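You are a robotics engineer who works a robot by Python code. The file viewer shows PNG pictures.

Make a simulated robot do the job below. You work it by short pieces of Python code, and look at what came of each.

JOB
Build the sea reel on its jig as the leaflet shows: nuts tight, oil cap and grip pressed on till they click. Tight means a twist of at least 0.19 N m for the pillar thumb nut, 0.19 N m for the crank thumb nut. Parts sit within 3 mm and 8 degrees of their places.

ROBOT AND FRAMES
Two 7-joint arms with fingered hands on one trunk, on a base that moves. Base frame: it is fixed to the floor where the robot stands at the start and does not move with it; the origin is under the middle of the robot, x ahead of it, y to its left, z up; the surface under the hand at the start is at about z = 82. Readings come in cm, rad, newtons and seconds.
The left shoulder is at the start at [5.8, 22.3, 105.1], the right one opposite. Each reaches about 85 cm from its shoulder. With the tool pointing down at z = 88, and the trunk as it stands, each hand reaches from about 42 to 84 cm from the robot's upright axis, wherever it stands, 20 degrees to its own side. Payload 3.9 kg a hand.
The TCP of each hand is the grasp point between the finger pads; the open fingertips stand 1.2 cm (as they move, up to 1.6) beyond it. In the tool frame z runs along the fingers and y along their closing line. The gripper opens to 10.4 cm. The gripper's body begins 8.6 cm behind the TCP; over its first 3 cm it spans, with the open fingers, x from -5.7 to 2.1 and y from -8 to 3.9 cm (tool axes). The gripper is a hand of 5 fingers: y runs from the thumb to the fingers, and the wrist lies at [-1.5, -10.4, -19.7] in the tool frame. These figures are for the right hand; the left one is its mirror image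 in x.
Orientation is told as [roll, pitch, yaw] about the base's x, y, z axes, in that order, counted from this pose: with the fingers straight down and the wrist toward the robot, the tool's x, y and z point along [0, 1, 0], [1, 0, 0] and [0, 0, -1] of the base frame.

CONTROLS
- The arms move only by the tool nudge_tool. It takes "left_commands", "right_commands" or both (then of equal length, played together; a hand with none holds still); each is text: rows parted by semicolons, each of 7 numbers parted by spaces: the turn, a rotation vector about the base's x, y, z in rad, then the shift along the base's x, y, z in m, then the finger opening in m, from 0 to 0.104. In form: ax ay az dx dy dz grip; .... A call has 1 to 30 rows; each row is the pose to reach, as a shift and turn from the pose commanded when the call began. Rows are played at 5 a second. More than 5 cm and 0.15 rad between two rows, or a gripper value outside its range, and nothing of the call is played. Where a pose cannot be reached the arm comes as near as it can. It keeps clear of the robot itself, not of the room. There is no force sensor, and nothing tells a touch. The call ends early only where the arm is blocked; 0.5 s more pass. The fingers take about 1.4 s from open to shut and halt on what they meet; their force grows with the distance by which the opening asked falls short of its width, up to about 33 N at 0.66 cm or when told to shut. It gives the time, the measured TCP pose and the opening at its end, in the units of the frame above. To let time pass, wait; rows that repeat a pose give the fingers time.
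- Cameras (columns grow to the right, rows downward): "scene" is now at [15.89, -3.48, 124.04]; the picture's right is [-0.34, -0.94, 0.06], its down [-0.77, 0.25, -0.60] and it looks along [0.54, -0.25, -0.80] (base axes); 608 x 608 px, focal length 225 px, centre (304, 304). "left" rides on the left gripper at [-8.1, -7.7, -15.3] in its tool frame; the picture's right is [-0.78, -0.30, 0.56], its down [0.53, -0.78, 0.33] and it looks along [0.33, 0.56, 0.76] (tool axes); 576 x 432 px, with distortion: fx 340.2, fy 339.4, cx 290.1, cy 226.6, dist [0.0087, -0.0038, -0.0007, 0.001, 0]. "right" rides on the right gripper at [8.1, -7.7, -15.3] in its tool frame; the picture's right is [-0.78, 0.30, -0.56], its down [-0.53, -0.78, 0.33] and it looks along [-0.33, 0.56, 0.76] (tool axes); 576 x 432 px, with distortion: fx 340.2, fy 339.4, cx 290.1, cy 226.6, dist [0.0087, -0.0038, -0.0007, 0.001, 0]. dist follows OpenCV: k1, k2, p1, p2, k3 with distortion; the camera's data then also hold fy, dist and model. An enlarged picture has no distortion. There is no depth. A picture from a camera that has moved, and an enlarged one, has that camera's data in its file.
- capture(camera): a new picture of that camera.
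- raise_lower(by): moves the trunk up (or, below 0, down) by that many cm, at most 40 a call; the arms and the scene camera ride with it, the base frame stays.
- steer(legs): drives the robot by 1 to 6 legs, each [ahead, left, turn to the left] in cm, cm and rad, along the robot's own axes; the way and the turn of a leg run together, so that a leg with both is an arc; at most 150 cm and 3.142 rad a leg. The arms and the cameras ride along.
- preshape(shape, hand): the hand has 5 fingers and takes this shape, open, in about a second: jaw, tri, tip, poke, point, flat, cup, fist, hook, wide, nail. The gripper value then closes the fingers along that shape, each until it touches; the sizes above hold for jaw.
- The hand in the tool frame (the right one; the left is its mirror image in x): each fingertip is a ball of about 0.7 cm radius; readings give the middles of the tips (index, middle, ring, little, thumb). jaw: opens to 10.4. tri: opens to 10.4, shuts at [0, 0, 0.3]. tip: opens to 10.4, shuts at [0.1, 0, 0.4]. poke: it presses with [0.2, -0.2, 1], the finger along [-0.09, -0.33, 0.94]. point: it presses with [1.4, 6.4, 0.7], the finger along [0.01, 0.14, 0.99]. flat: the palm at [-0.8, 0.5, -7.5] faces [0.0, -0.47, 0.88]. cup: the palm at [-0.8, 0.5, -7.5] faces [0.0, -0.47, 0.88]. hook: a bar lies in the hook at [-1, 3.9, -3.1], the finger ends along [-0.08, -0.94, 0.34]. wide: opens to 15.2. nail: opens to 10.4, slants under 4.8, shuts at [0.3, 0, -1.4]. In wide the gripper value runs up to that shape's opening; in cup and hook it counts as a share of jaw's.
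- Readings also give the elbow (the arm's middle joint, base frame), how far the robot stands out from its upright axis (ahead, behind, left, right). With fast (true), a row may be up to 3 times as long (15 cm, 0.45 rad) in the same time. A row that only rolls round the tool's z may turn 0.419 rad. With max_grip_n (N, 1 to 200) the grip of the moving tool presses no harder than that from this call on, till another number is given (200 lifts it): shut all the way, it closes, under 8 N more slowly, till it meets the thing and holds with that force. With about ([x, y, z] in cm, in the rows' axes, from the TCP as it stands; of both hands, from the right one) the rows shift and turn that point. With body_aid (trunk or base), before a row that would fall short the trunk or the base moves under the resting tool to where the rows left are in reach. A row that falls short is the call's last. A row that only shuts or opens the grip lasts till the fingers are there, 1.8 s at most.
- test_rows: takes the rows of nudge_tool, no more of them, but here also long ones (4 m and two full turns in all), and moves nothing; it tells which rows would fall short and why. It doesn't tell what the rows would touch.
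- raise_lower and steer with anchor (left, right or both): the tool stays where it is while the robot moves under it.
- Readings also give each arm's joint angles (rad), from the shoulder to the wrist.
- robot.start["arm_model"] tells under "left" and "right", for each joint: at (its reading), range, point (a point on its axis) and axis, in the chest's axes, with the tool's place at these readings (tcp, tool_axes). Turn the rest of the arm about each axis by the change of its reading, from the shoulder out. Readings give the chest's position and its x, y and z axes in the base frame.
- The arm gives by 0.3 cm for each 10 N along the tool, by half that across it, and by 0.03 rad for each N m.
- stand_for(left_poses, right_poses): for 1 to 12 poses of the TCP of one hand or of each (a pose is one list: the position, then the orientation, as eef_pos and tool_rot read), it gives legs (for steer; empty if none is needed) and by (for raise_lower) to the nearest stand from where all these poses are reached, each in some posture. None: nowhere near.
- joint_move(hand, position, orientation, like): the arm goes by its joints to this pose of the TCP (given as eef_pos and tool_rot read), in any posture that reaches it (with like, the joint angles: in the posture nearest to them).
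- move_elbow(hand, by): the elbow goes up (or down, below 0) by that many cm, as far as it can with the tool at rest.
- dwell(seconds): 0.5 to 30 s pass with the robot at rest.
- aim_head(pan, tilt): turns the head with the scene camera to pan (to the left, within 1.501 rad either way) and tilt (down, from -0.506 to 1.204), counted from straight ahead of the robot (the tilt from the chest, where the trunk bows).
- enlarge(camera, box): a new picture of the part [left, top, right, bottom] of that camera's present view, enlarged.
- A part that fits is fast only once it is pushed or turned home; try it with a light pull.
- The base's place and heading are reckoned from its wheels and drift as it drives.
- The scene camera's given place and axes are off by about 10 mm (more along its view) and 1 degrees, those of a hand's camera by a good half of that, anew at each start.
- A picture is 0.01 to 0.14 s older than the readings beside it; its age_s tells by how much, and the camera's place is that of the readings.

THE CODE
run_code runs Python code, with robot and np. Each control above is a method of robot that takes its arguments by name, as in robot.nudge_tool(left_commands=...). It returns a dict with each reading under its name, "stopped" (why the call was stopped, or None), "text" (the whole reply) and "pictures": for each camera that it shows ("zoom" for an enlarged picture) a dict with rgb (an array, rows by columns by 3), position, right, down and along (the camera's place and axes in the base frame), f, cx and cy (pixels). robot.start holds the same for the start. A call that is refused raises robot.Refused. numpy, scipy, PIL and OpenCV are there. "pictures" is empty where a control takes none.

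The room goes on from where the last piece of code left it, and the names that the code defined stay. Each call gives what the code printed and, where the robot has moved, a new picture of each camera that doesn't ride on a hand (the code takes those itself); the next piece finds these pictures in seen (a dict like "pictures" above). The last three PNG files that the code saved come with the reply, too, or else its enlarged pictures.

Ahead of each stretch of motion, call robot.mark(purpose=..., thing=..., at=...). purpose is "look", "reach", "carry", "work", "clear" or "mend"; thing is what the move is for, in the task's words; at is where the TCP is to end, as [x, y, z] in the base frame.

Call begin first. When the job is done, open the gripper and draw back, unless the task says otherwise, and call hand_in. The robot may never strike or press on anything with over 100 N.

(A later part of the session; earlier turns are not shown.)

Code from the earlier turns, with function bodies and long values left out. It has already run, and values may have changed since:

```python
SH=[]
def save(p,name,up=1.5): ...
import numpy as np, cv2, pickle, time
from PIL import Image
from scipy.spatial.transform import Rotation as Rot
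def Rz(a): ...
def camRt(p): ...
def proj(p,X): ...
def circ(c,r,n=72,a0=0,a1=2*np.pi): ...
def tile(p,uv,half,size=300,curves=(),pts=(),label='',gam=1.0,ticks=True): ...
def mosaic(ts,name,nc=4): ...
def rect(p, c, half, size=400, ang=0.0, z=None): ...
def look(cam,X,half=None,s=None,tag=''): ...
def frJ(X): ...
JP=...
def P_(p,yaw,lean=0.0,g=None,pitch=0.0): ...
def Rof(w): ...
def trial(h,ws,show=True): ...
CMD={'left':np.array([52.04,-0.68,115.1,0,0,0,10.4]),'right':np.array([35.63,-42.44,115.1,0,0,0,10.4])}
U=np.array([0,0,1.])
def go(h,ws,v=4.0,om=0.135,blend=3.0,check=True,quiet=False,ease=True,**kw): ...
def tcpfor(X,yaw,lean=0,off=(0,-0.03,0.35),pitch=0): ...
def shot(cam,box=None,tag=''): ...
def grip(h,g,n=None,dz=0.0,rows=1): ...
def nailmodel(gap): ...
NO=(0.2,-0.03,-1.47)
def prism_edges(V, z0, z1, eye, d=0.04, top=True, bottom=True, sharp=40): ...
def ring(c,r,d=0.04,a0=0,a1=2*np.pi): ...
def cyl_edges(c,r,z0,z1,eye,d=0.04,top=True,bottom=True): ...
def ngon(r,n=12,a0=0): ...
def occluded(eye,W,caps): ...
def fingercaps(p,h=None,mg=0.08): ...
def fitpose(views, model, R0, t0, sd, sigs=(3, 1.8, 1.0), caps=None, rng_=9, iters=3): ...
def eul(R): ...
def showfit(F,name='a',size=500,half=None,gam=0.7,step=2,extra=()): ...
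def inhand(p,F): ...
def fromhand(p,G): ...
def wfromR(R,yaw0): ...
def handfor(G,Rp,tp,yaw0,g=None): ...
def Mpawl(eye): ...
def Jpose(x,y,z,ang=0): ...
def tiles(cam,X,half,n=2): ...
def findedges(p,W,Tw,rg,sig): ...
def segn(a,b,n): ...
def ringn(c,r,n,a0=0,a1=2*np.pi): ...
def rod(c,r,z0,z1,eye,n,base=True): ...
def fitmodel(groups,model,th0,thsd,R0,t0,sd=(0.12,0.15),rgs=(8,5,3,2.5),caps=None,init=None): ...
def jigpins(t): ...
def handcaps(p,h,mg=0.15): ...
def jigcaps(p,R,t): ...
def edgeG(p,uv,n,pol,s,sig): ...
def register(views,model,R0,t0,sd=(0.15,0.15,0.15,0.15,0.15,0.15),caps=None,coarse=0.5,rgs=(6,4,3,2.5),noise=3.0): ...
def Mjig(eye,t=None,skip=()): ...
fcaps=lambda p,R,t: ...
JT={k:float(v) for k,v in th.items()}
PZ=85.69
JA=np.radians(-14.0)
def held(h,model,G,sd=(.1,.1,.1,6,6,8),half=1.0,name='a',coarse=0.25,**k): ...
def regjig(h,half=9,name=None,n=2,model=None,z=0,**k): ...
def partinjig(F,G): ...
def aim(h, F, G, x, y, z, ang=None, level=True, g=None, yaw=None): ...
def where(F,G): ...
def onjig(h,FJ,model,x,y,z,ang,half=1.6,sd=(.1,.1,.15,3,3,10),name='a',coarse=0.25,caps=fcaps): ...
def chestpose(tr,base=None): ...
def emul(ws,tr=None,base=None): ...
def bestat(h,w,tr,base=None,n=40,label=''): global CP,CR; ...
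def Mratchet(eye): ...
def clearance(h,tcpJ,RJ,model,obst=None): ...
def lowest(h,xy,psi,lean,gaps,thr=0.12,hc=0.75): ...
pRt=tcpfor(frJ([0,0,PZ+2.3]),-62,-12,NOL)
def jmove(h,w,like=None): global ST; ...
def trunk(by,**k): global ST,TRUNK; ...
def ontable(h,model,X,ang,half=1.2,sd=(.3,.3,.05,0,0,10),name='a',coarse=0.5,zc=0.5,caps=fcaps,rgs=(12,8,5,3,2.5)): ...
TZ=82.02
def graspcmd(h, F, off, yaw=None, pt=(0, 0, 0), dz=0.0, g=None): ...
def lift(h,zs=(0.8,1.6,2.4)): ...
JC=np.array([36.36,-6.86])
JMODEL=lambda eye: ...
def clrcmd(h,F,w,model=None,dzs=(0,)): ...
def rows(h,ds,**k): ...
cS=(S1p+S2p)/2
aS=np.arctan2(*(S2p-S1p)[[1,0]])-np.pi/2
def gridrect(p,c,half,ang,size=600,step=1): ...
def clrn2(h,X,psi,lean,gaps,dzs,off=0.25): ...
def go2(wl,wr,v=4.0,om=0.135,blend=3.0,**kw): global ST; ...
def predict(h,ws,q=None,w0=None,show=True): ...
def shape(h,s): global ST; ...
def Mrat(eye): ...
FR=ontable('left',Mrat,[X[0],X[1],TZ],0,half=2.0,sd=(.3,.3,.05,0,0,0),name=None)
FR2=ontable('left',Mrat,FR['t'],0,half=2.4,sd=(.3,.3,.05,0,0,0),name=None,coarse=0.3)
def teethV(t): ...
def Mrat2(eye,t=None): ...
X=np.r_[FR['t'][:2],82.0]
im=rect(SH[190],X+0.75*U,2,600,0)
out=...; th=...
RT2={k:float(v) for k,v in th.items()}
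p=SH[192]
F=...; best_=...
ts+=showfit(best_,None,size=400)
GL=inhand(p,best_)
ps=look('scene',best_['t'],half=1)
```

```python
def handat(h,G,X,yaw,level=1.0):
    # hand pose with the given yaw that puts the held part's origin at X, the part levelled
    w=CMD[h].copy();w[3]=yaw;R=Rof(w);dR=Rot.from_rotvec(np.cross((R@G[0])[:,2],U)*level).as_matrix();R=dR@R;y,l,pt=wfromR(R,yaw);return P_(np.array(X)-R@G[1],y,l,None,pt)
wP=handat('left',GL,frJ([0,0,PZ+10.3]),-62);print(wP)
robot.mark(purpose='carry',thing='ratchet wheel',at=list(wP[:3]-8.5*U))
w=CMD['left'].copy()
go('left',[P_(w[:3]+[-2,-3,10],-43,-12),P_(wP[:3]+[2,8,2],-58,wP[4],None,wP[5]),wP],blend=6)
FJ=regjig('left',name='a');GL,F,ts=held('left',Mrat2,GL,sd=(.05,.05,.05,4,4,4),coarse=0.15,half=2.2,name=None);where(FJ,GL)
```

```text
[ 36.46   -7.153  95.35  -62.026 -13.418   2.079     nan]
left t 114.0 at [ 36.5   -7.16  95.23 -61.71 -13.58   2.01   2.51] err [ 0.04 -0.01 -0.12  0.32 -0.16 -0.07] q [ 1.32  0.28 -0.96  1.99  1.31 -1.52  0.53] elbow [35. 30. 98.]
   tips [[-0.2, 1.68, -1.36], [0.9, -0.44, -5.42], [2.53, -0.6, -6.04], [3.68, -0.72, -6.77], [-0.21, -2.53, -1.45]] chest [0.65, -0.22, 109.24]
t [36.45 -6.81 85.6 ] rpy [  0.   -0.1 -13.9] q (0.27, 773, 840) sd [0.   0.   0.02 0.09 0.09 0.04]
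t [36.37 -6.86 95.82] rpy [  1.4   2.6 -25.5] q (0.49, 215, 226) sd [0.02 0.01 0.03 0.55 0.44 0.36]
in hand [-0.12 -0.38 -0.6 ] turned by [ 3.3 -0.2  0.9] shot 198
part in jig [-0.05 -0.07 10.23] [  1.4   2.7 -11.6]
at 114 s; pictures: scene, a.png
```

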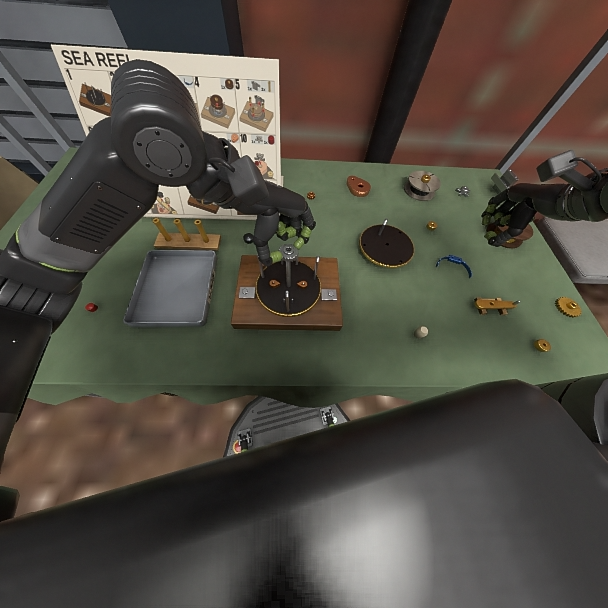

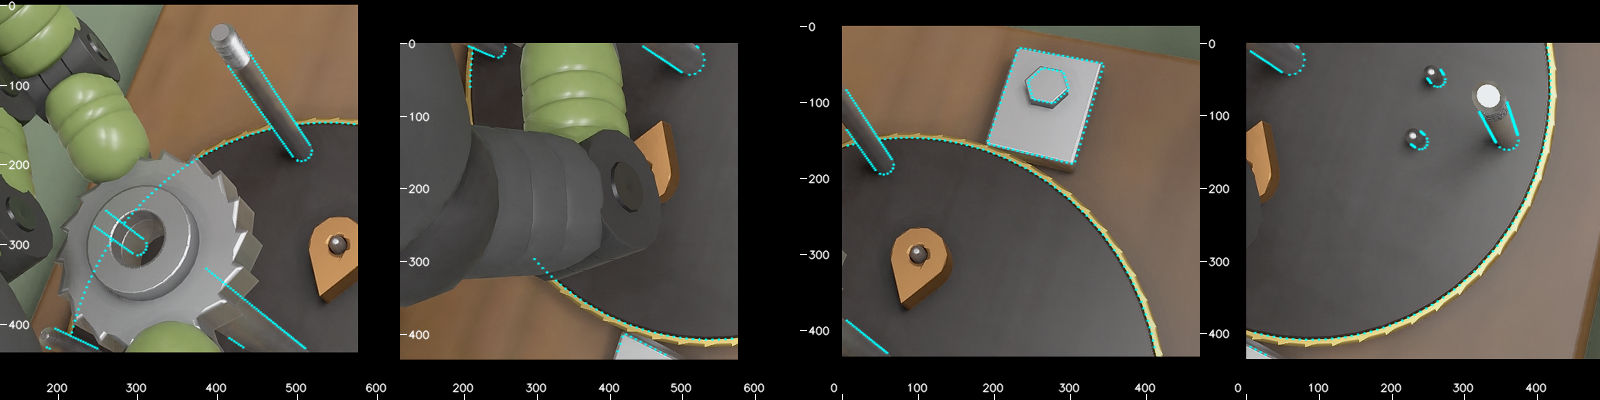

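```python
lib10=r'''
_camRt0=camRt if '_camRt0' not in globals() else _camRt0
def camRt(p):
    R,t=_camRt0(p);f=p.get('fix')
    return (R,t) if f is None else (f[0]@R,f[0]@t+f[1])
def injig(p,F):
    # the same picture, with its camera told in the jig's frame
    q=dict(p);q['fix']=(F['R'].T,-F['R'].T@F['t']);return q
def regscene(half=9,name=None,**k):
    V=tiles('scene',frJ([0,0,PZ+3]),half);F=register(V,JMODEL,Rz(JA),np.r_[JC,PZ],caps=jigcaps,sd=(.3,.3,.3,.15,.15,.15),**k);F['ts']=showfit(F,name,step=1,size=400);return F
def both(h,FJ,model,G,half=2.2,sd=(.15,.15,.15,4,4,4),name='a',FS=None,rgs=(6,4,3,2.5),size=500,free=False):
    FS=FS or regscene();R,t=partinjig(FJ,G);X=FJ['R']@(t+R@[0,0,0.5])+FJ['t'];ph=look(h,X,half=half);ps=look('scene',X,half=half)
    qh=injig(ph,FJ);qs=injig(ps,FS)
    def caps(p,R_,t_):
        if free:return []
        C=handcaps(qh,h,0.1) if p['cam']=='scene' else fingercaps(qh)
        return C
    F=register([qh,qs],model,R,t,sd,caps=caps,coarse=0,rgs=rgs);F['ts']=showfit(F,name,size=size);G2=inhand(qh,F);print('in hand',G2[1].round(2),'shift',(G2[1]-G[1]).round(2),'turned',np.degrees(Rot.from_matrix(G2[0]@G[0].T).as_rotvec()).round(1));return G2,F
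'''
open('lib10.py','w').write(lib10);exec(lib10)
GL2,F=both('left',FJ,Mrat2,GL)
```

```text
t [36.47 -6.8  85.67] rpy [ -0.   0. -14.] q (0.24, 886, 896) sd [0.02 0.01 0.03 0.07 0.12 0.05]
t [-0.05 -0.06 10.23] rpy [  1.6   2.8 -11.7] q (0.5, 442, 456) sd [0.02 0.01 0.03 0.5  0.38 0.32]
in hand [-0.12 -0.38 -0.61] shift [-0.   -0.   -0.01] turned [0.2 0.1 0.1]
at 114 s; pictures: a.png
```

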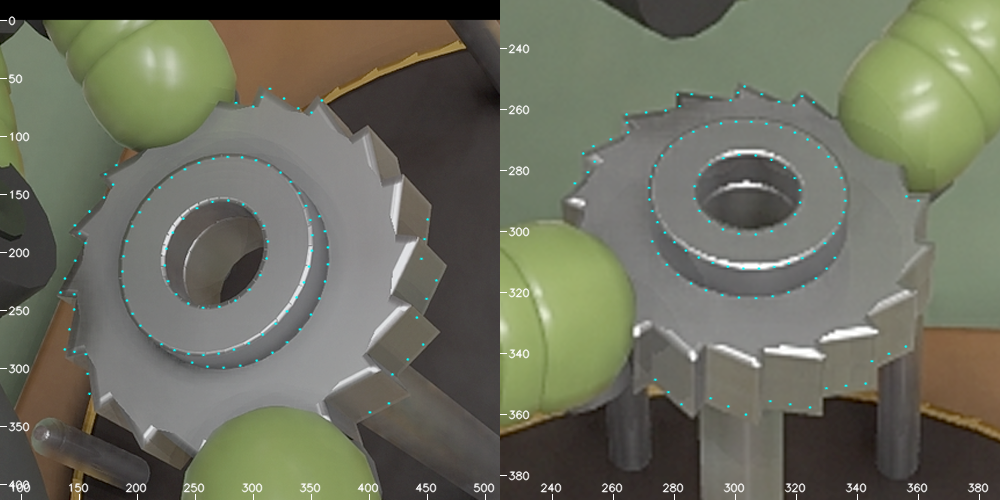

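```python
GL=GL2
for z in (9.3,7,5,4,3,2.5,2,1.5,1):
    w=aim('left',FJ,GL,0,0,z);print(z,w[3:6].round(1),clrcmd('left',FJ,w),clrcmd('left',FJ,w,nailmodel(3.6)))
go('left',[aim('left',FJ,GL,0,0,9.5),aim('left',FJ,GL,0,0,7.4)],v=0.4,blend=0)
FJ=regjig('left');GL2,F=both('left',FJ,Mrat2,GL,rgs=(10,6,4,3,2.5))
```

```text
9.3 [-62.  -13.1  -1.1] [(np.float64(1.0473166709337622), 'spin3')] [(np.float64(1.3909643491798265), 'spin3')]
7 [-62.  -13.1  -1.1] [(np.float64(0.5355847994402004), 'spin7')] [(np.float64(0.5355847994402004), 'spin7')]
5 [-62.  -13.1  -1.1] [(np.float64(0.4987288715705759), 'spin8')] [(np.float64(0.4987288715705759), 'spin8')]
4 [-62.  -13.1  -1.1] [(np.float64(0.49872887157057055), 'spin8')] [(np.float64(0.49872887157057055), 'spin8')]
3 [-62.  -13.1  -1.1] [(np.float64(0.498728871570579), 'spin8')] [(np.float64(0.498728871570579), 'spin8')]
2.5 [-62.  -13.1  -1.1] [(np.float64(0.4987288715705763), 'spin8')] [(np.float64(0.4987288715705763), 'spin8')]
2 [-62.  -13.1  -1.1] [(np.float64(0.49872887157057366), 'spin8')] [(np.float64(0.49872887157057366), 'spin8')]
1.5 [-62.  -13.1  -1.1] [(np.float64(0.32101482826072303), 'spin15')] [(np.float64(0.32101482826072303), 'spin15')]
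1 [-62.  -13.1  -1.1] [(np.float64(0.016173162390265006), 'spin15')] [(np.float64(0.016173162390265006), 'spin15')]
left t 116.5 at [ 36.51  -7.29  92.62 -62.05 -13.18  -0.97   2.51] err [-0.04 -0.16  0.08 -0.02 -0.12  0.1 ] q [ 1.25  0.33 -0.99  2.04  1.25 -1.43  0.5 ] elbow [34. 31. 96.]
   tips [[-0.2, 1.68, -1.36], [0.9, -0.44, -5.42], [2.53, -0.6, -6.04], [3.53, -0.68, -6.59], [-0.21, -2.53, -1.45]] chest [0.59, -0.35, 108.87]
t [36.38 -6.82 85.65] rpy [  0.   -0.1 -13.9] q (0.28, 677, 738) sd [0.   0.   0.02 0.09 0.09 0.04]
t [36.47 -6.8  85.68] rpy [ -0.   0. -14.] q (0.24, 787, 839) sd [0.02 0.01 0.03 0.08 0.13 0.06]
t [-0.05 -0.01  7.45] rpy [  0.7   1.  -11.4] q (0.5, 446, 459) sd [0.02 0.01 0.03 0.52 0.45 0.4 ]
in hand [-0.11 -0.4  -0.6 ] shift [ 0.01 -0.02  0.01] turned [ 0.9 -0.  -0.9]
at 117 s; pictures: scene, a.png
```

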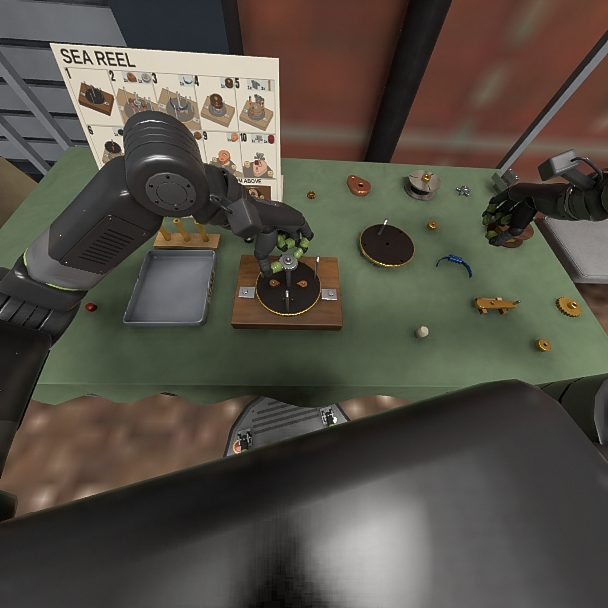

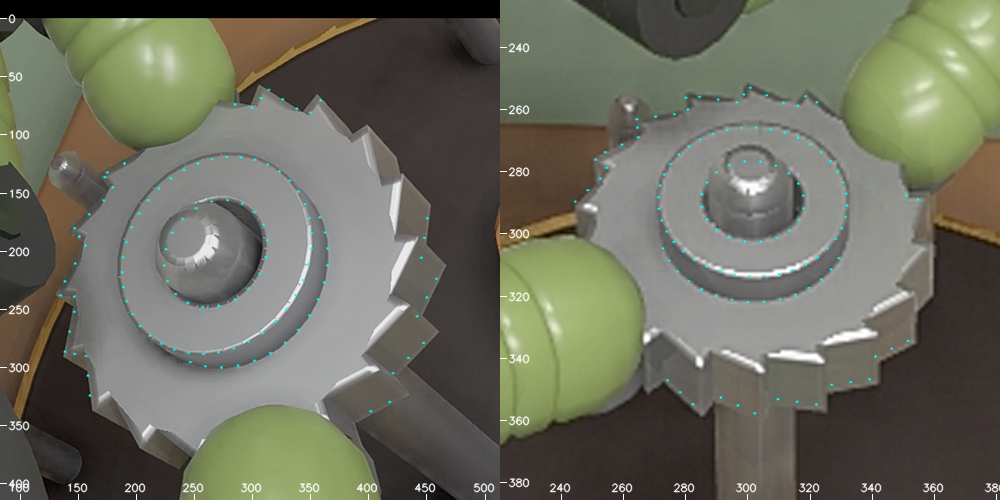

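```python
GL=GL2
go('left',[aim('left',FJ,GL,0,0,1.6,level=False)],v=0.8)
FJ=regjig('left');GL2,F,ts=held('left',Mrat2,GL,sd=(.1,.1,.1,4,4,4),coarse=0.2,half=2.2);where(FJ,GL2)
```

```text
left t 118.8 at [ 36.62  -7.15  86.63 -62.05 -13.18  -0.97   2.62] err [ 0.   -0.02 -0.05 -0.02 -0.12  0.1 ] q [ 1.13  0.36 -1.06  2.04  1.14 -1.34  0.43] elbow [31. 33. 93.]
   tips [[-0.33, 1.76, -1.29], [0.9, -0.44, -5.42], [2.53, -0.6, -6.04], [3.53, -0.68, -6.59], [-0.09, -2.38, -1.49]] chest [0.58, -0.36, 108.87]
t [36.37 -6.76 85.62] rpy [ -0.   -0.1 -13.9] q (0.47, 601, 640) sd [0.   0.01 0.02 0.08 0.09 0.05]
t [36.4  -6.68 87.34] rpy [  0.8  -0.2 -27.3] q (0.51, 191, 229) sd [0.03 0.02 0.05 0.61 0.51 0.39]
in hand [-0.13 -0.43 -0.71] turned by [-0.4  0.6  2.2] shot 213
part in jig [0.01 0.08 1.72] [  0.8  -0.1 -13.5]
at 119 s; pictures: scene, a.png
```

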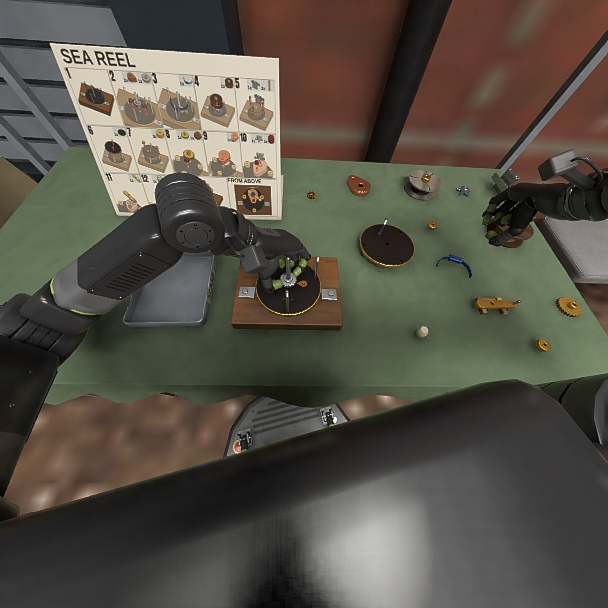

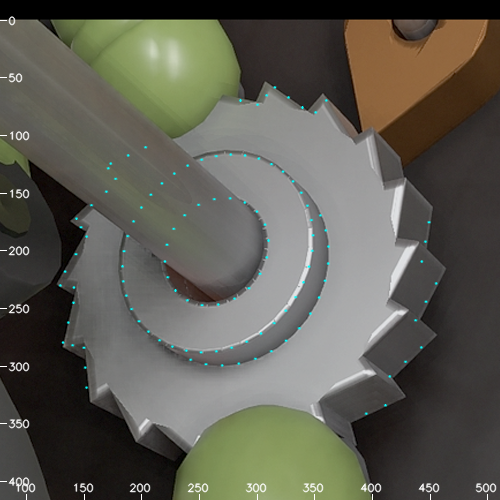

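```python
rows('left',[(0,0,-0.3)])
robot.mark(purpose='clear',thing='ratchet wheel',at=list(CMD['left'][:3]+10*U))
rows('left',[(0,0,0,0,3.2),(0,0,0,0,3.8),(0,0,0.5),(0,0,1.8),(0,0,3.8),(0,0,6.2),(0,0,8.5),(0,0,10)],max_grip_n=200)
FJ=regjig('left');V=tiles('scene',frJ([0,0,PZ]),1);F,t1=onjig('left',FJ,Mrat2,0,0,0.14,-13.5,name=None,sd=(.03,.03,.3,3,3,5),coarse=0.2,half=2.3)
F,t2=onjig('left',FJ,Mpawl,0,-3.11,0,90,name=None,sd=(.03,.03,.2,3,3,10),coarse=0.15);mosaic(t1+t2+[tile(V[0],(304,304),140,500,gam=.7)],'a')
```

```text
left t 119.4 at [ 36.66  -7.16  86.37 -62.05 -13.18  -0.97   2.62] err [ 0.04 -0.03 -0.01 -0.02 -0.12  0.1 ] q [ 1.13  0.37 -1.06  2.04  1.14 -1.33  0.43] elbow [32. 33. 93.]
left t 122.0 at [ 36.66  -7.05  96.53 -62.05 -13.18  -0.97   3.87] err [ 0.04  0.08  0.15 -0.02 -0.12  0.1 ] q [ 1.33  0.3  -0.94  2.02  1.32 -1.49  0.52] elbow [35. 30. 98.]
t [36.47 -6.77 85.8 ] rpy [ -0.   -0.1 -13.9] q (0.25, 768, 788) sd [0.   0.   0.02 0.08 0.09 0.04]
t [36.45 -6.79 85.93] rpy [  1.1   0.7 -26.1] q (0.49, 234, 264) sd [0.02 0.01 0.06 0.59 0.59 0.37]
on jig [-0.02 -0.02  0.13] [  1.    0.9 -12.2]
t [35.72 -9.79 85.68] rpy [ 0.6 -0.4 74.8] q (0.44, 259, 262) sd [0.02 0.02 0.06 0.76 0.65 0.49]
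on jig [-0.01 -3.11 -0.12] [ 0.8 -0.4 88.8]
at 122 s; pictures: scene, a.png
```

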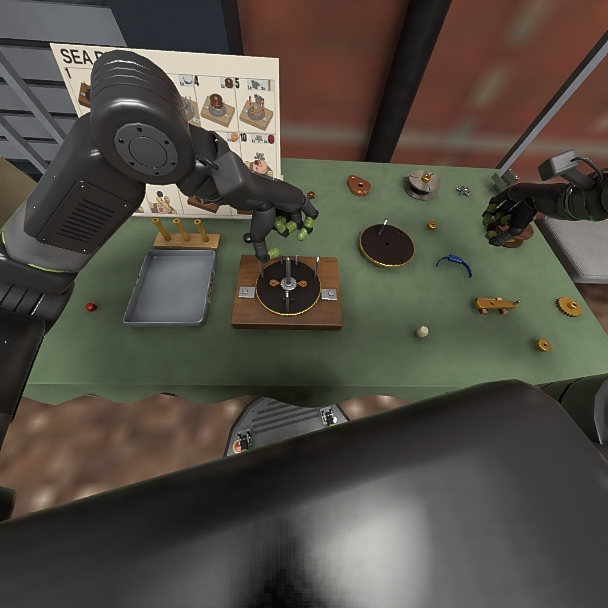

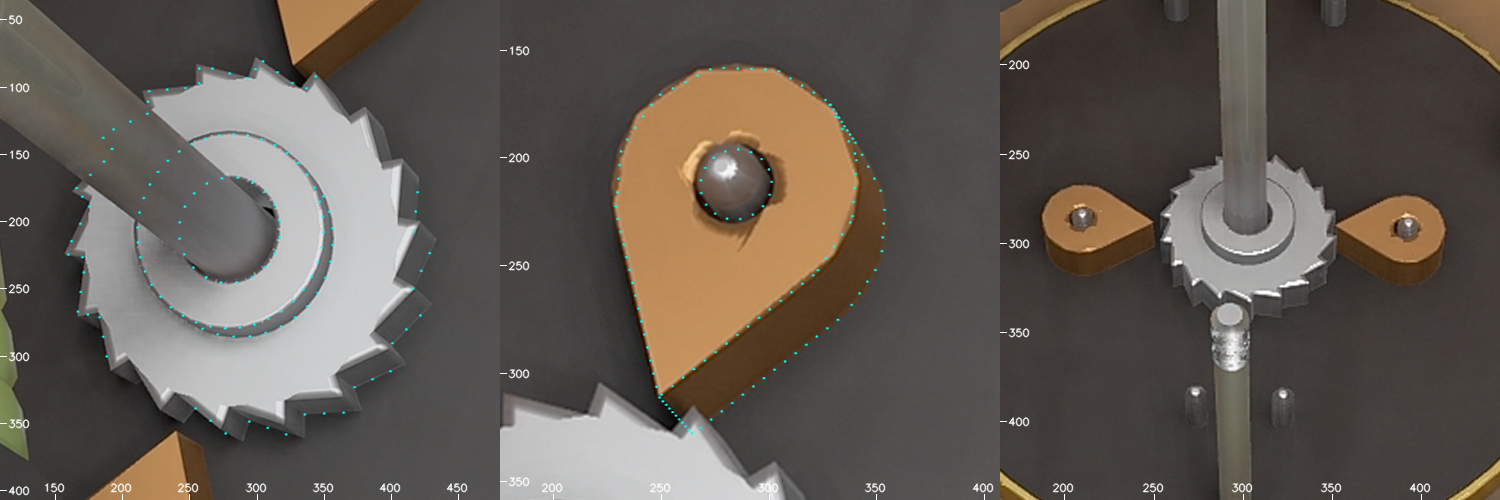

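```python
groups=[[SH[i] for i in range(a,a+4)] for a in (117,169,174,184)]+[FJ['views'],[SH[i] for i in range(194,198)],[SH[9]],[SH[14]]]
JV=[]
for g in groups:
    F=register(g,JMODEL,Rz(JA),np.r_[JC,PZ],caps=jigcaps,sd=(.3,.3,.3,.15,.15,.15));print(g[0]['id'],g[0]['cam'],F['t'].round(2),F['q']);JV+=[injig(p,F) for p in g]
def capsJ(p,R,t): return jigcaps(p,np.eye(3),np.zeros(3)) if p['cam']=='scene' else [(np.array([x,y,0.]),np.array([x,y,h+1.1*(n[:2]=='st')]),r-0.05) for n,(x,y,r,h) in jigpins(JT).items()]+handcaps(p,p['cam'])
for n,(x,y,r,h) in jigpins(JT).items():
    if n[:2]=='pp':continue
    F=register(JV,lambda eye:rod((0,0),r,0.15,h,eye,int(h*10)+4,base=False),np.eye(3),[x,y,0],(.2,.2,0,0,0,0),caps=capsJ,coarse=0,rgs=(5,4,3,2.5));print(n,(x,y),F['t'][:2],F['q'],F['sd'][:2])
```

```text
117 right [36.36 -6.89 85.71] (0.26, 579, 589)
169 right [36.39 -6.91 85.75] (0.28, 940, 949)
174 right [36.31 -6.82 85.71] (0.27, 827, 830)
184 right [36.41 -6.94 85.76] (0.48, 972, 981)
214 left [36.47 -6.77 85.8 ] (0.25, 767, 788)
194 left [36.45 -6.81 85.6 ] (0.26, 773, 840)
9 scene [36.46 -6.79 85.65] (0.24, 926, 928)
14 scene [36.46 -6.82 85.66] (0.25, 833, 835)
stL (2.037, 5.48) [1.999 5.475] (0.25, 506, 507) [0.006 0.006]
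stR (2.037, -5.48) [ 2.01  -5.477] (0.26, 1182, 1183) [0.005 0.002]
stF (-5.804, 0) [-5.811 -0.001] (0.25, 919, 920) [0.006 0.004]
spin (0, 0) [-0.005  0.006] (0.25, 1644, 1659) [0.013 0.005]
fpL (5.626, 1.605) [5.627 1.61 ] (0.25, 574, 574) [0.005 0.005]
fpR (5.626, -1.605) [ 5.615 -1.605] (0.25, 431, 474) [0.014 0.008]
spL (-3.857, 0.808) [-3.809  0.805] (0.23, 182, 182) [0.044 0.017]
spR (-3.857, -0.808) [-3.821 -0.797] (0.25, 238, 239) [0.019 0.009]
at 122 s; pictures: none, as the robot has not moved
```

```python
JT.update(sx=1.995,sy=5.475,sf=5.815,fx=5.62,fy=1.607,qx=3.82,qy=0.803)
for n,(x,y,r,h) in jigpins(JT).items():JP[n]=(x,y,JP[n][2])
SPR=dict(a=0.69,b=1.5,h=0.85,hy=0.803,rb=0.24)
ARM=np.array([(0.02,1.45),(0.5,2.33),(1.17,3.1),(2.08,3.7),(3.08,4.0),(4.13,4.04)])
def Mspr(eye,t=None):
    t=t or SPR;a,b,h=t['a'],t['b'],t['h'];V=[(a,-b),(a,b),(-a,b),(-a,-b)];E=[]
    for i in range(4):
        p0,p1=np.array(V[i]),np.array(V[(i+1)%4]);E.append(segn([*p0,h],[*p1,h],30 if i%2==0 else 12));nn=np.array([(p1-p0)[1],-(p1-p0)[0]])
        if nn@(eye[:2]-p0)>0 and i%2==0:E.append(segn([*p0,0],[*p1,0],30))
    for s in(-1,1):
        E.append(ringn([0,s*t['hy'],h],t['rb'],16))
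        A=ARM*[1,s]
        for i in range(5):
            d=A[i+1]-A[i];nn=np.array([d[1],-d[0]])/np.linalg.norm(d)
            if nn@(eye[:2]-A[i])<0:nn=-nn
            E.append(segn([*(A[i]-0.07*nn),h],[*(A[i+1]-0.07*nn),h],8))
            if i>0:E.append(segn([*(A[i]+0.07*nn),0],[*(A[i+1]+0.07*nn),0],8))
    return E
FS0=ontable('right',Mspr,[cS[0],cS[1],TZ],np.degrees(aS),half=4.5,name=None);t1=FS0['ts']
yS=eul(FS0['R'])[2]-180;w=graspcmd('right',FS0,(0.27,0,-1.47),yaw=yS,pt=(0,1.28,0.75),dz=2.2);print(w)
robot.mark(purpose='reach',thing='click spring',at=list(w[:3]-2.2*U))
go2([P_([43,4,101],-55,-8,3),P_([50,20,102],-40,0,3)],[w+[0,0,2,0,0,0,0],w],v=4.0,blend=4)
FS1=ontable('right',Mspr,FS0['t'],eul(FS0['R'])[2],half=3.6,name=None,coarse=0.3);mosaic(t1+FS1['ts'],'a')
```

```text
t [ 37.26 -49.9   82.03] rpy [  0.    0.  144.1] q (0.27, 254, 254) sd [0.01 0.02 0.04 0.   0.   0.19]
tool [ 36.49 -48.9   92.35] part in tool [-2.02  1.13 10.13] shot 221
[ 36.484 -50.972  83.403 -35.85    8.      0.        nan]
left t 124.1 at [ 50.02  19.96 102.05 -40.11  -0.29  -0.17   3.14] err [ 0.02 -0.04  0.05 -0.11 -0.29 -0.17] q [ 1.39  0.83 -0.68  1.86  1.4  -1.61  0.17] elbow [ 27.  46. 103.]
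   tips [[-0.24, 2.19, -1.4], [0.92, -0.41, -4.71], [2.55, -0.67, -5.58], [3.59, -0.75, -6.18], [-0.22, -2.27, -1.46]] chest [0.79, -0.11, 108.78]
right t 124.1 at [ 36.41 -50.96  83.63 -35.81   8.14   0.29   2.6 ] err [-0.07  0.01  0.23  0.04  0.14  0.29] q [ 1.59  1.89 -1.67  2.14  0.97 -0.92  1.16] elbow [ -4. -54. 109.]
t [ 37.17 -49.9   82.03] rpy [  0.    0.  144.5] q (0.29, 194, 194) sd [0.01 0.02 0.04 0.   0.   0.21]
tool [ 36.38 -51.03  83.53] part in tool [ 1.15 -0.    1.68] shot 222
at 124 s; pictures: scene, a.png
```

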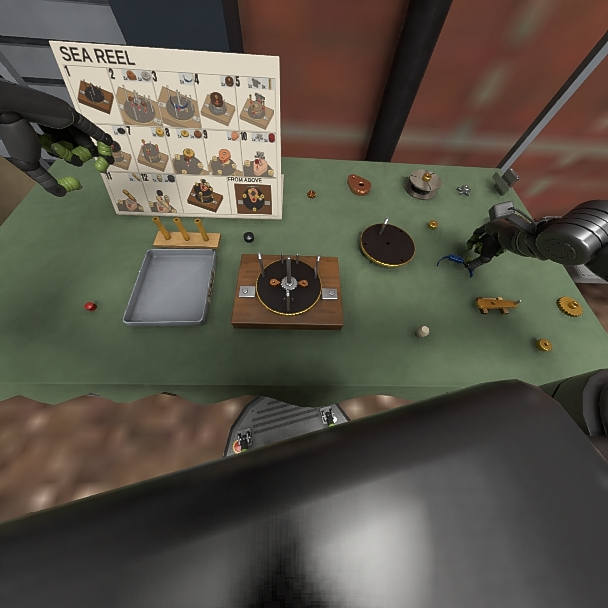

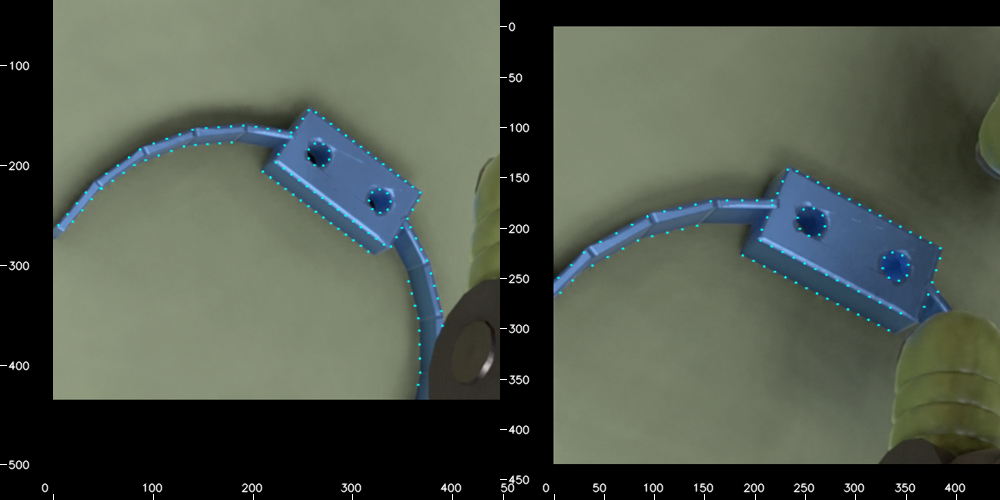

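```python
w=graspcmd('right',FS1,(0.28,0,-1.47),yaw=eul(FS1['R'])[2]-180,pt=(0,1.25,0.75),dz=-0.28)
pS=tcpfor(frJ([-3.82,1.25,PZ+1.2]),166,8,NO)
route=[P_(w[:3]+[0,1,9],-25,8),P_([39,-26,98],75,8),P_(pS+[0,-2,10.5],160,8),P_(pS+9.5*U,166,8)]
trial('right',[w]+route+[P_(pS,166,8)]);predict('right',route)
go('right',[w+[0,0,1.5,0,0,0,0],w],v=0.6,blend=0.3)
FS2=ontable('right',Mspr,FS1['t'],eul(FS1['R'])[2],half=3.0,coarse=0.3);G=inhand(FS2['views'][0],FS2);print(G[1]+G[0]@[0,1.25,.75])
```

```text
every row is in reach 
right ok True lowest elbow [  2. -55. 109.] end q [ 1.7   0.36 -1.4   1.72  2.28 -1.8  -1.35] end elbow [ 36. -32. 109.]
right t 125.7 at [ 36.56 -50.87  81.26 -35.81   8.14   0.29   2.6 ] err [ 0.05  0.04  0.38 -0.28  0.14  0.29] q [ 1.56  1.87 -1.73  2.13  0.89 -0.85  1.23] elbow [ -3. -54. 109.]
   tips [[0.2, 1.97, -1.35], [-0.81, -0.44, -4.65], [-2.5, -0.69, -5.58], [-3.67, -0.82, -6.18], [0.2, -2.06, -1.44]] chest [0.65, -0.02, 108.72]
t [ 37.3  -49.93  82.04] rpy [  0.    0.  144.4] q (0.49, 214, 214) sd [0.01 0.02 0.04 0.   0.   0.17]
tool [ 36.55 -50.94  81.17] part in tool [ 1.36  0.01 -0.68] shot 223
[ 0.227  0.013 -1.602]
at 126 s; pictures: scene, a.png
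```

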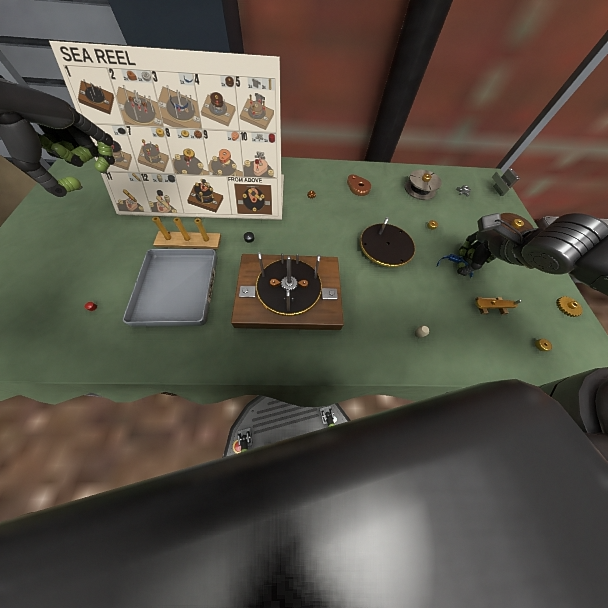

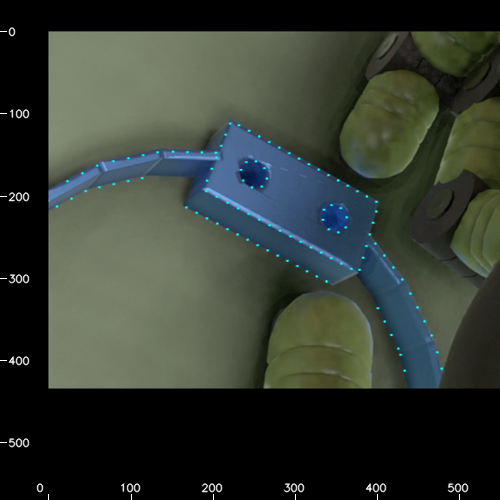

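```python
grip('right',0,6,rows=2)
robot.mark(purpose='carry',thing='click spring',at=list(pS))
lift('right',(0.7,1.4))
G,F,ts=held('right',Mspr,G,sd=(.15,.15,.1,8,8,8),coarse=0.4,half=3.4)
```

```text
right t 126.6 at [ 36.51 -51.08  81.11 -35.81   8.14   0.06   1.32] err [ 0.   -0.17  0.23 -0.28  0.14  0.06] q [ 1.56  1.87 -1.73  2.13  0.89 -0.85  1.23] elbow [ -3. -54. 109.]
   tips [[0.29, 1.13, -1.35], [-0.81, -0.44, -4.65], [-2.5, -0.69, -5.58], [-3.67, -0.82, -6.18], [0.15, -1.52, -1.53]] chest [0.68, -0.05, 108.71]
right t 127.5 at [ 36.34 -50.96  82.41 -35.87   8.19   0.23   0.99] err [-0.17 -0.05  0.13 -0.34  0.19  0.23] q [ 1.56  1.88 -1.69  2.14  0.93 -0.88  1.19] elbow [ -4. -54. 109.]
   tips [[0.3, 1.03, -1.33], [-0.78, -0.42, -5.43], [-2.52, -0.64, -6.07], [-3.54, -0.68, -6.71], [0.36, -1.42, -1.53]] chest [0.67, -0.13, 108.76]
t [ 36.77 -49.96  83.27] rpy [  8.7  -2.1 143.1] q (0.57, 156, 181) sd [0.02 0.05 0.07 1.38 0.83 0.68]
in hand [ 1.16 -0.28 -0.71] turned by [ 1.9 -8.7  1.5] shot 224
at 128 s; pictures: scene, a.png
```

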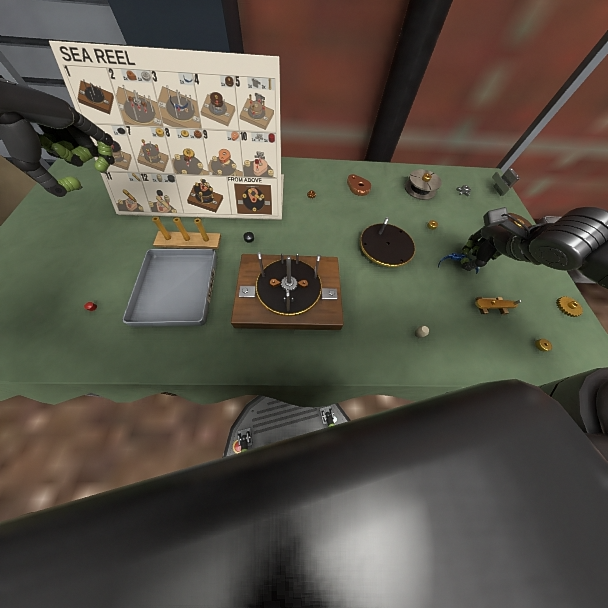

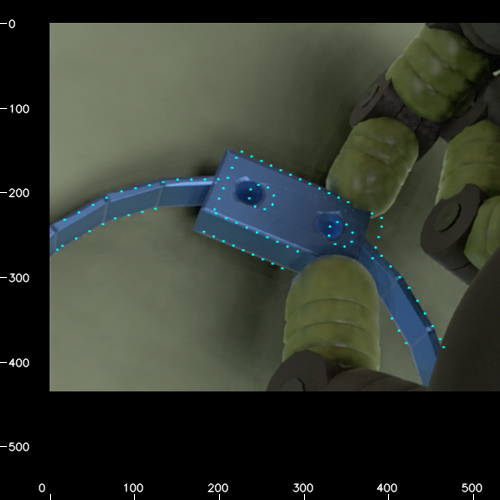

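```python
def held_ms(h,model,G,pivot,starts,half=3.4,sd=(.15,.15,.1,6,6,6),name='a',p=None,coarse=0.35,zc=0.5):
    b=shot(h);SH.pop();R,t=fromhand(b,G);p=p or look(h,t+R@[0,0,zc],half=half);res=[]
    for rv in starts:
        Q=Rot.from_rotvec(np.radians(rv)).as_matrix();G1=(Q@G[0],Q@(G[1]-pivot)+pivot);R,t=fromhand(p,G1)
        F=register(p,model,R,t,sd,caps=fcaps,coarse=coarse,rgs=(8,5,3,2.5));W=F['pts'][0];res.append((F['q'][0]+2*(1-F['q'][1]/F['q'][2]),F))
    F=min(res,key=lambda r:r[0])[1];print([round(r[0],2) for r in res]);ts=showfit(F,name);G2=inhand(p,F)
    print('in hand',G2[1].round(2),'turned by',np.degrees(Rot.from_matrix(G2[0]@G[0].T).as_rotvec()).round(1),'shot',p['id']);return G2,F,ts
G0=inhand(FS2['views'][0],FS2)
G,F,ts=held_ms('right',Mspr,G0,np.array([0.3,-0.15,-1.2]),[(0,a,0) for a in (5,0,-5,-10,-15,-20)],name=None)
ps=look('scene',F['t'],half=1);mosaic(ts+[tile(ps,proj(ps,F['t']),140,500,curves=[F['pts'][0][::3]],gam=.7)],'a')
```

```text
[1.08, 1.1, 0.4, 0.38, 0.35, 0.76]
t [ 36.97 -49.97  83.  ] rpy [ 12.4  -0.9 144.8] q (0.34, 178, 179) sd [0.02 0.04 0.06 1.44 0.8  0.67]
in hand [ 1.23 -0.1  -0.42] turned by [  0.9 -12.4  -0.3] shot 225
at 128 s; pictures: a.png
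```

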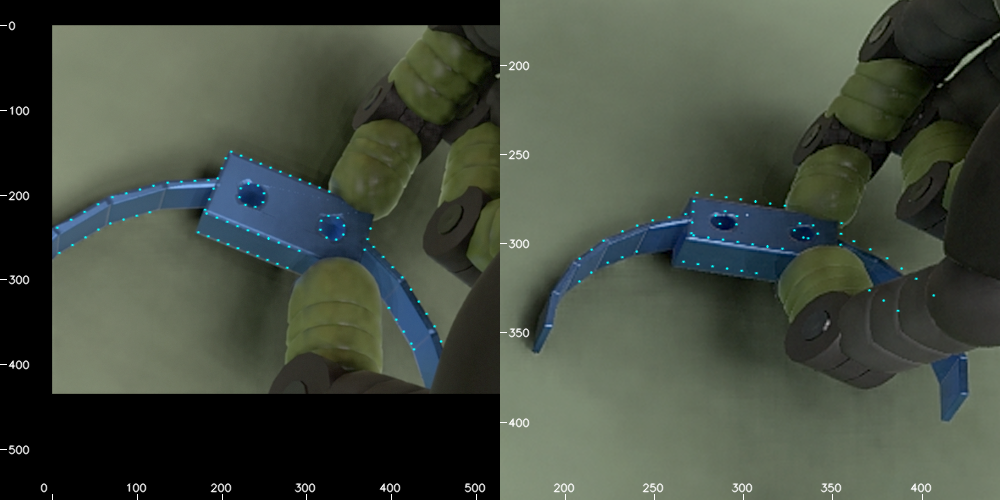

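```python
robot.mark(purpose='mend',thing='click spring',at=list(CMD['right'][:3]-1.3*U))
rows('right',[(0,0,-0.6),(0,0,-1.1),(0,0,-1.35)])
G1,F,t1=held_ms('right',Mspr,G0,np.array([0.3,-0.15,-1.2]),[(0,a,0) for a in (0,-5,-10)],name=None)
grip('right',0,20,rows=2)
lift('right',(0.6,1.3))
G,F,t2=held_ms('right',Mspr,G1,np.array([0.3,-0.15,-1.2]),[(0,a,0) for a in (3,0,-4,-8,-12)],name=None);mosaic(t1+t2,'a')
```

```text
right t 128.6 at [ 36.44 -51.09  81.31 -35.81   8.25   0.06   1.02] err [-0.07 -0.18  0.38 -0.28  0.25  0.06] q [ 1.58  1.87 -1.75  2.13  0.89 -0.86  1.22] elbow [ -3. -54. 109.]
[0.34, 0.65, 0.95]
t [ 37.23 -49.86  82.13] rpy [ -0.3   0.1 143.1] q (0.33, 180, 181) sd [0.02 0.05 0.07 1.02 0.68 0.46]
in hand [ 1.44 -0.07 -0.71] turned by [-0.1  0.2  1.2] shot 227
right t 129.4 at [ 36.44 -51.1   81.3  -35.81   8.25   0.06   0.92] err [-0.07 -0.19  0.37 -0.28  0.25  0.06] q [ 1.58  1.87 -1.75  2.13  0.89 -0.86  1.22] elbow [ -3. -54. 109.]
   tips [[0.39, 1.05, -1.43], [-0.77, -0.17, -5.78], [-2.57, -0.5, -6.5], [-3.66, -0.51, -7.0], [0.28, -1.27, -1.52]] chest [0.63, -0.1, 108.77]
right t 130.2 at [ 36.4  -50.85  82.36 -35.75   8.25   0.29   0.84] err [-0.11  0.06  0.13 -0.22  0.25  0.29] q [ 1.58  1.88 -1.71  2.13  0.93 -0.89  1.19] elbow [ -4. -54. 109.]
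   tips [[0.24, 1.08, -1.29], [-0.74, -0.2, -5.89], [-2.49, -0.39, -6.66], [-3.7, -0.47, -7.05], [0.15, -1.4, -1.45]] chest [0.66, -0.12, 108.76]
[1.06, 0.38, 0.38, 0.36, 0.56]
t [ 37.11 -49.78  83.07] rpy [  1.5  -1.6 146.1] q (0.35, 186, 187) sd [0.02 0.05 0.07 1.05 0.65 0.43]
in hand [ 1.4  -0.12 -0.6 ] turned by [ 2.  -1.7 -2.6] shot 228
at 130 s; pictures: scene, a.png
```

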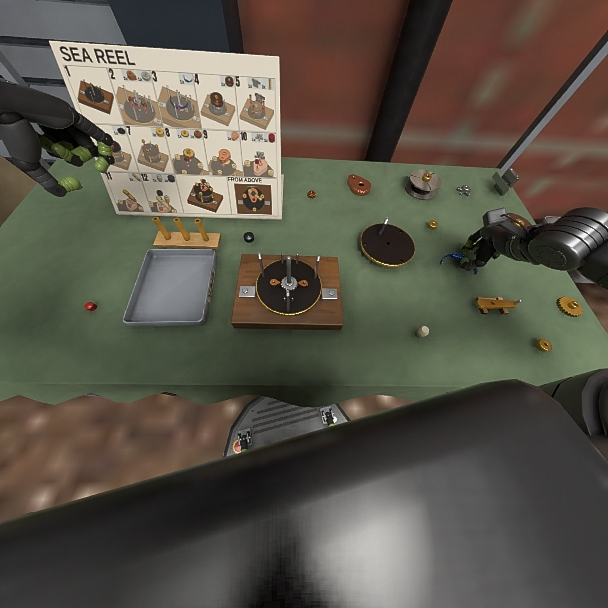

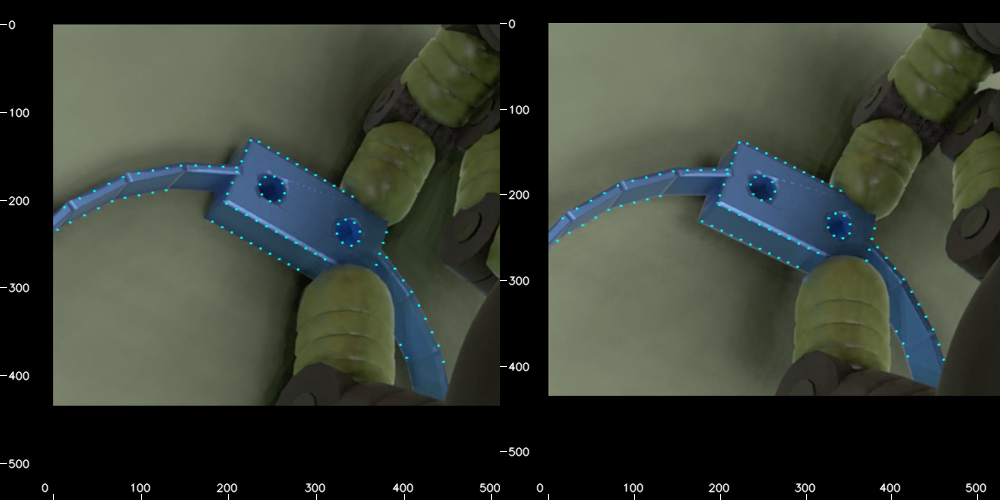

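```python
robot.mark(purpose='carry',thing='click spring',at=list(pS))
wP=handfor(G,*Jpose(-JT['qx'],0,10.2,0),166);print(wP)
w=CMD['right'].copy()
go('right',[P_(w[:3]+[0,1,9],-25,8),P_([39,-26,98],75,8),wP+[0,-2,1.5,-8,0,0,0],wP],blend=5,om=0.145)
G,F,t2=held_ms('right',Mspr,G,np.array([0.3,-0.15,-1.2]),[(0,a,0) for a in (0,-4,-8,-14)],name=None)
FJ=regjig('right');where(FJ,G);mosaic(FJ['ts']+[cv2.resize(t2[0],(400,400))],'a',3)
```

```text
[ 32.869  -4.667  95.069 164.118   9.689  -1.265     nan]
right t 136.5 at [ 32.74  -4.67  95.26 164.1    9.51  -1.32   0.81] err [-0.13 -0.    0.19 -0.02 -0.18 -0.05] q [ 1.71  0.35 -1.41  1.7   2.3  -1.79 -1.32] elbow [ 36. -32. 109.]
   tips [[0.24, 1.08, -1.29], [-0.74, -0.2, -5.89], [-2.49, -0.39, -6.66], [-3.7, -0.47, -7.05], [0.37, -1.34, -1.46]] chest [0.76, 0.18, 109.05]
[0.72, 0.82, 1.15, 1.63]
t [32.45 -5.99 95.95] rpy [ -3.5  -1.9 -16.2] q (0.53, 162, 179) sd [0.03 0.04 0.07 0.96 0.8  0.5 ]
in hand [ 1.5  -0.05 -0.53] turned by [1.5 3.6 2.6] shot 229
t [36.37 -6.94 85.77] rpy [  0.   0. -14.] q (0.49, 633, 683) sd [0.   0.   0.01 0.06 0.06 0.04]
part in jig [-4.03 -0.02 10.18] [-3.5 -1.9 -2.2]
at 137 s; pictures: scene, a.png
```

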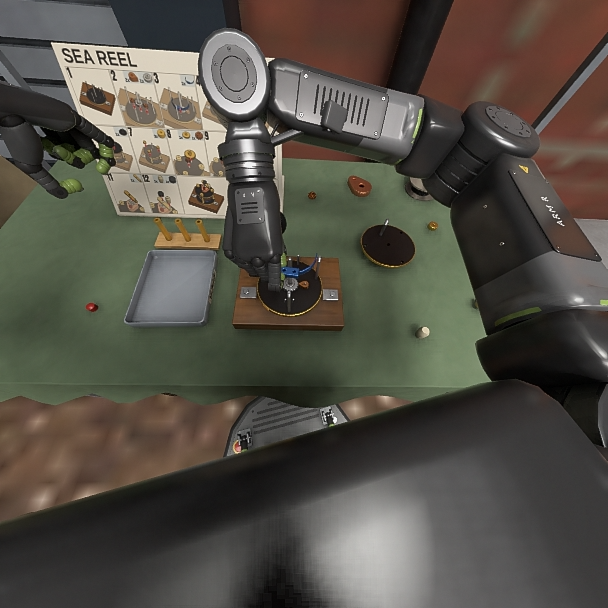

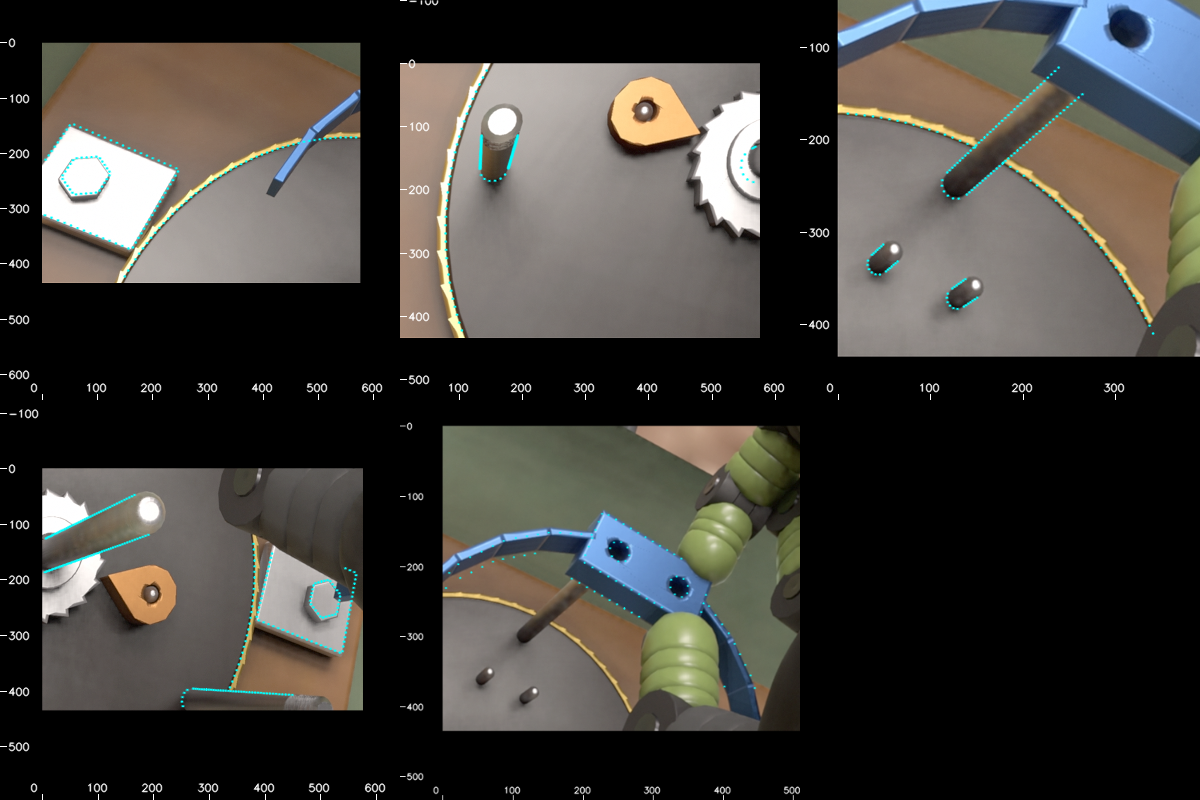

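```python
def both_ms(h,FJ,model,G,pivot,starts,cen=(0,0,.5),half=2.2,sd=(.15,.15,.15,5,5,5),name='a',FS=None,rgs=(10,6,4,3,2.5),size=550,n=1,scene=True,occ=()):
    FS=FS or (regscene() if scene else None);R,t=partinjig(FJ,G);X=FJ['R']@(t+R@np.array(cen))+FJ['t'];V=[injig(p,FJ) for p in ([look(h,X,half=half)] if n==1 else tiles(h,X,half,n))];qh=V[0]
    if scene:V.append(injig(look('scene',X,half=half),FS))
    C0=[(np.array([x,y,0.]),np.array([x,y,hh+1.1*(nn[:2]=='st')]),r) for nn,(x,y,r,hh) in jigpins(JT).items() if nn[:2]=='st' or nn=='spin']+list(occ)
    Cs=handcaps(qh,h,0.1)+C0;Ch=fingercaps(qh)+C0;caps=lambda p,R_,t_:Cs if p['cam']=='scene' else Ch;res=[]
    for rv in starts:
        Q=Rot.from_rotvec(np.radians(rv)).as_matrix();G1=(Q@G[0],Q@(G[1]-pivot)+pivot);R,t=fromhand(qh,G1)
        F=register(V,model,R,t,sd,caps=caps,coarse=0.2,rgs=rgs);res.append((F['q'][0]+2*(1-F['q'][1]/F['q'][2]),F))
    F=min(res,key=lambda r:r[0])[1];print([round(r[0],2) for r in res]);F['ts']=showfit(F,name,size=size);G2=inhand(qh,F)
    print('in hand',G2[1].round(2),'shift',(G2[1]-G[1]).round(2),'turned',np.degrees(Rot.from_matrix(G2[0]@G[0].T).as_rotvec()).round(1));return G2,F
PV=np.array([0.3,-0.15,-1.2])
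G2,F=both_ms('right',FJ,Mspr,G,PV,[(0,a,b) for a in (0,-4,-8) for b in (0,3,6)],cen=(1.5,-1.5,.5),half=4.5)
```

```text
t [36.47 -6.81 85.68] rpy [  0.   0. -14.] q (0.24, 700, 731) sd [0.02 0.01 0.04 0.08 0.13 0.06]
[0.28, 0.36, 0.35, 0.29, 0.29, 0.33, 0.32, 0.29, 0.3]
t [-4.07  0.04 10.12] rpy [ 1.6 -1.  -6.2] q (0.28, 379, 379) sd [0.01 0.01 0.01 0.4  0.72 0.21]
in hand [ 1.43 -0.02 -0.48] shift [-0.07  0.04  0.04] turned [-1.3 -5.2  3.6]
at 137 s; pictures: a.png
```

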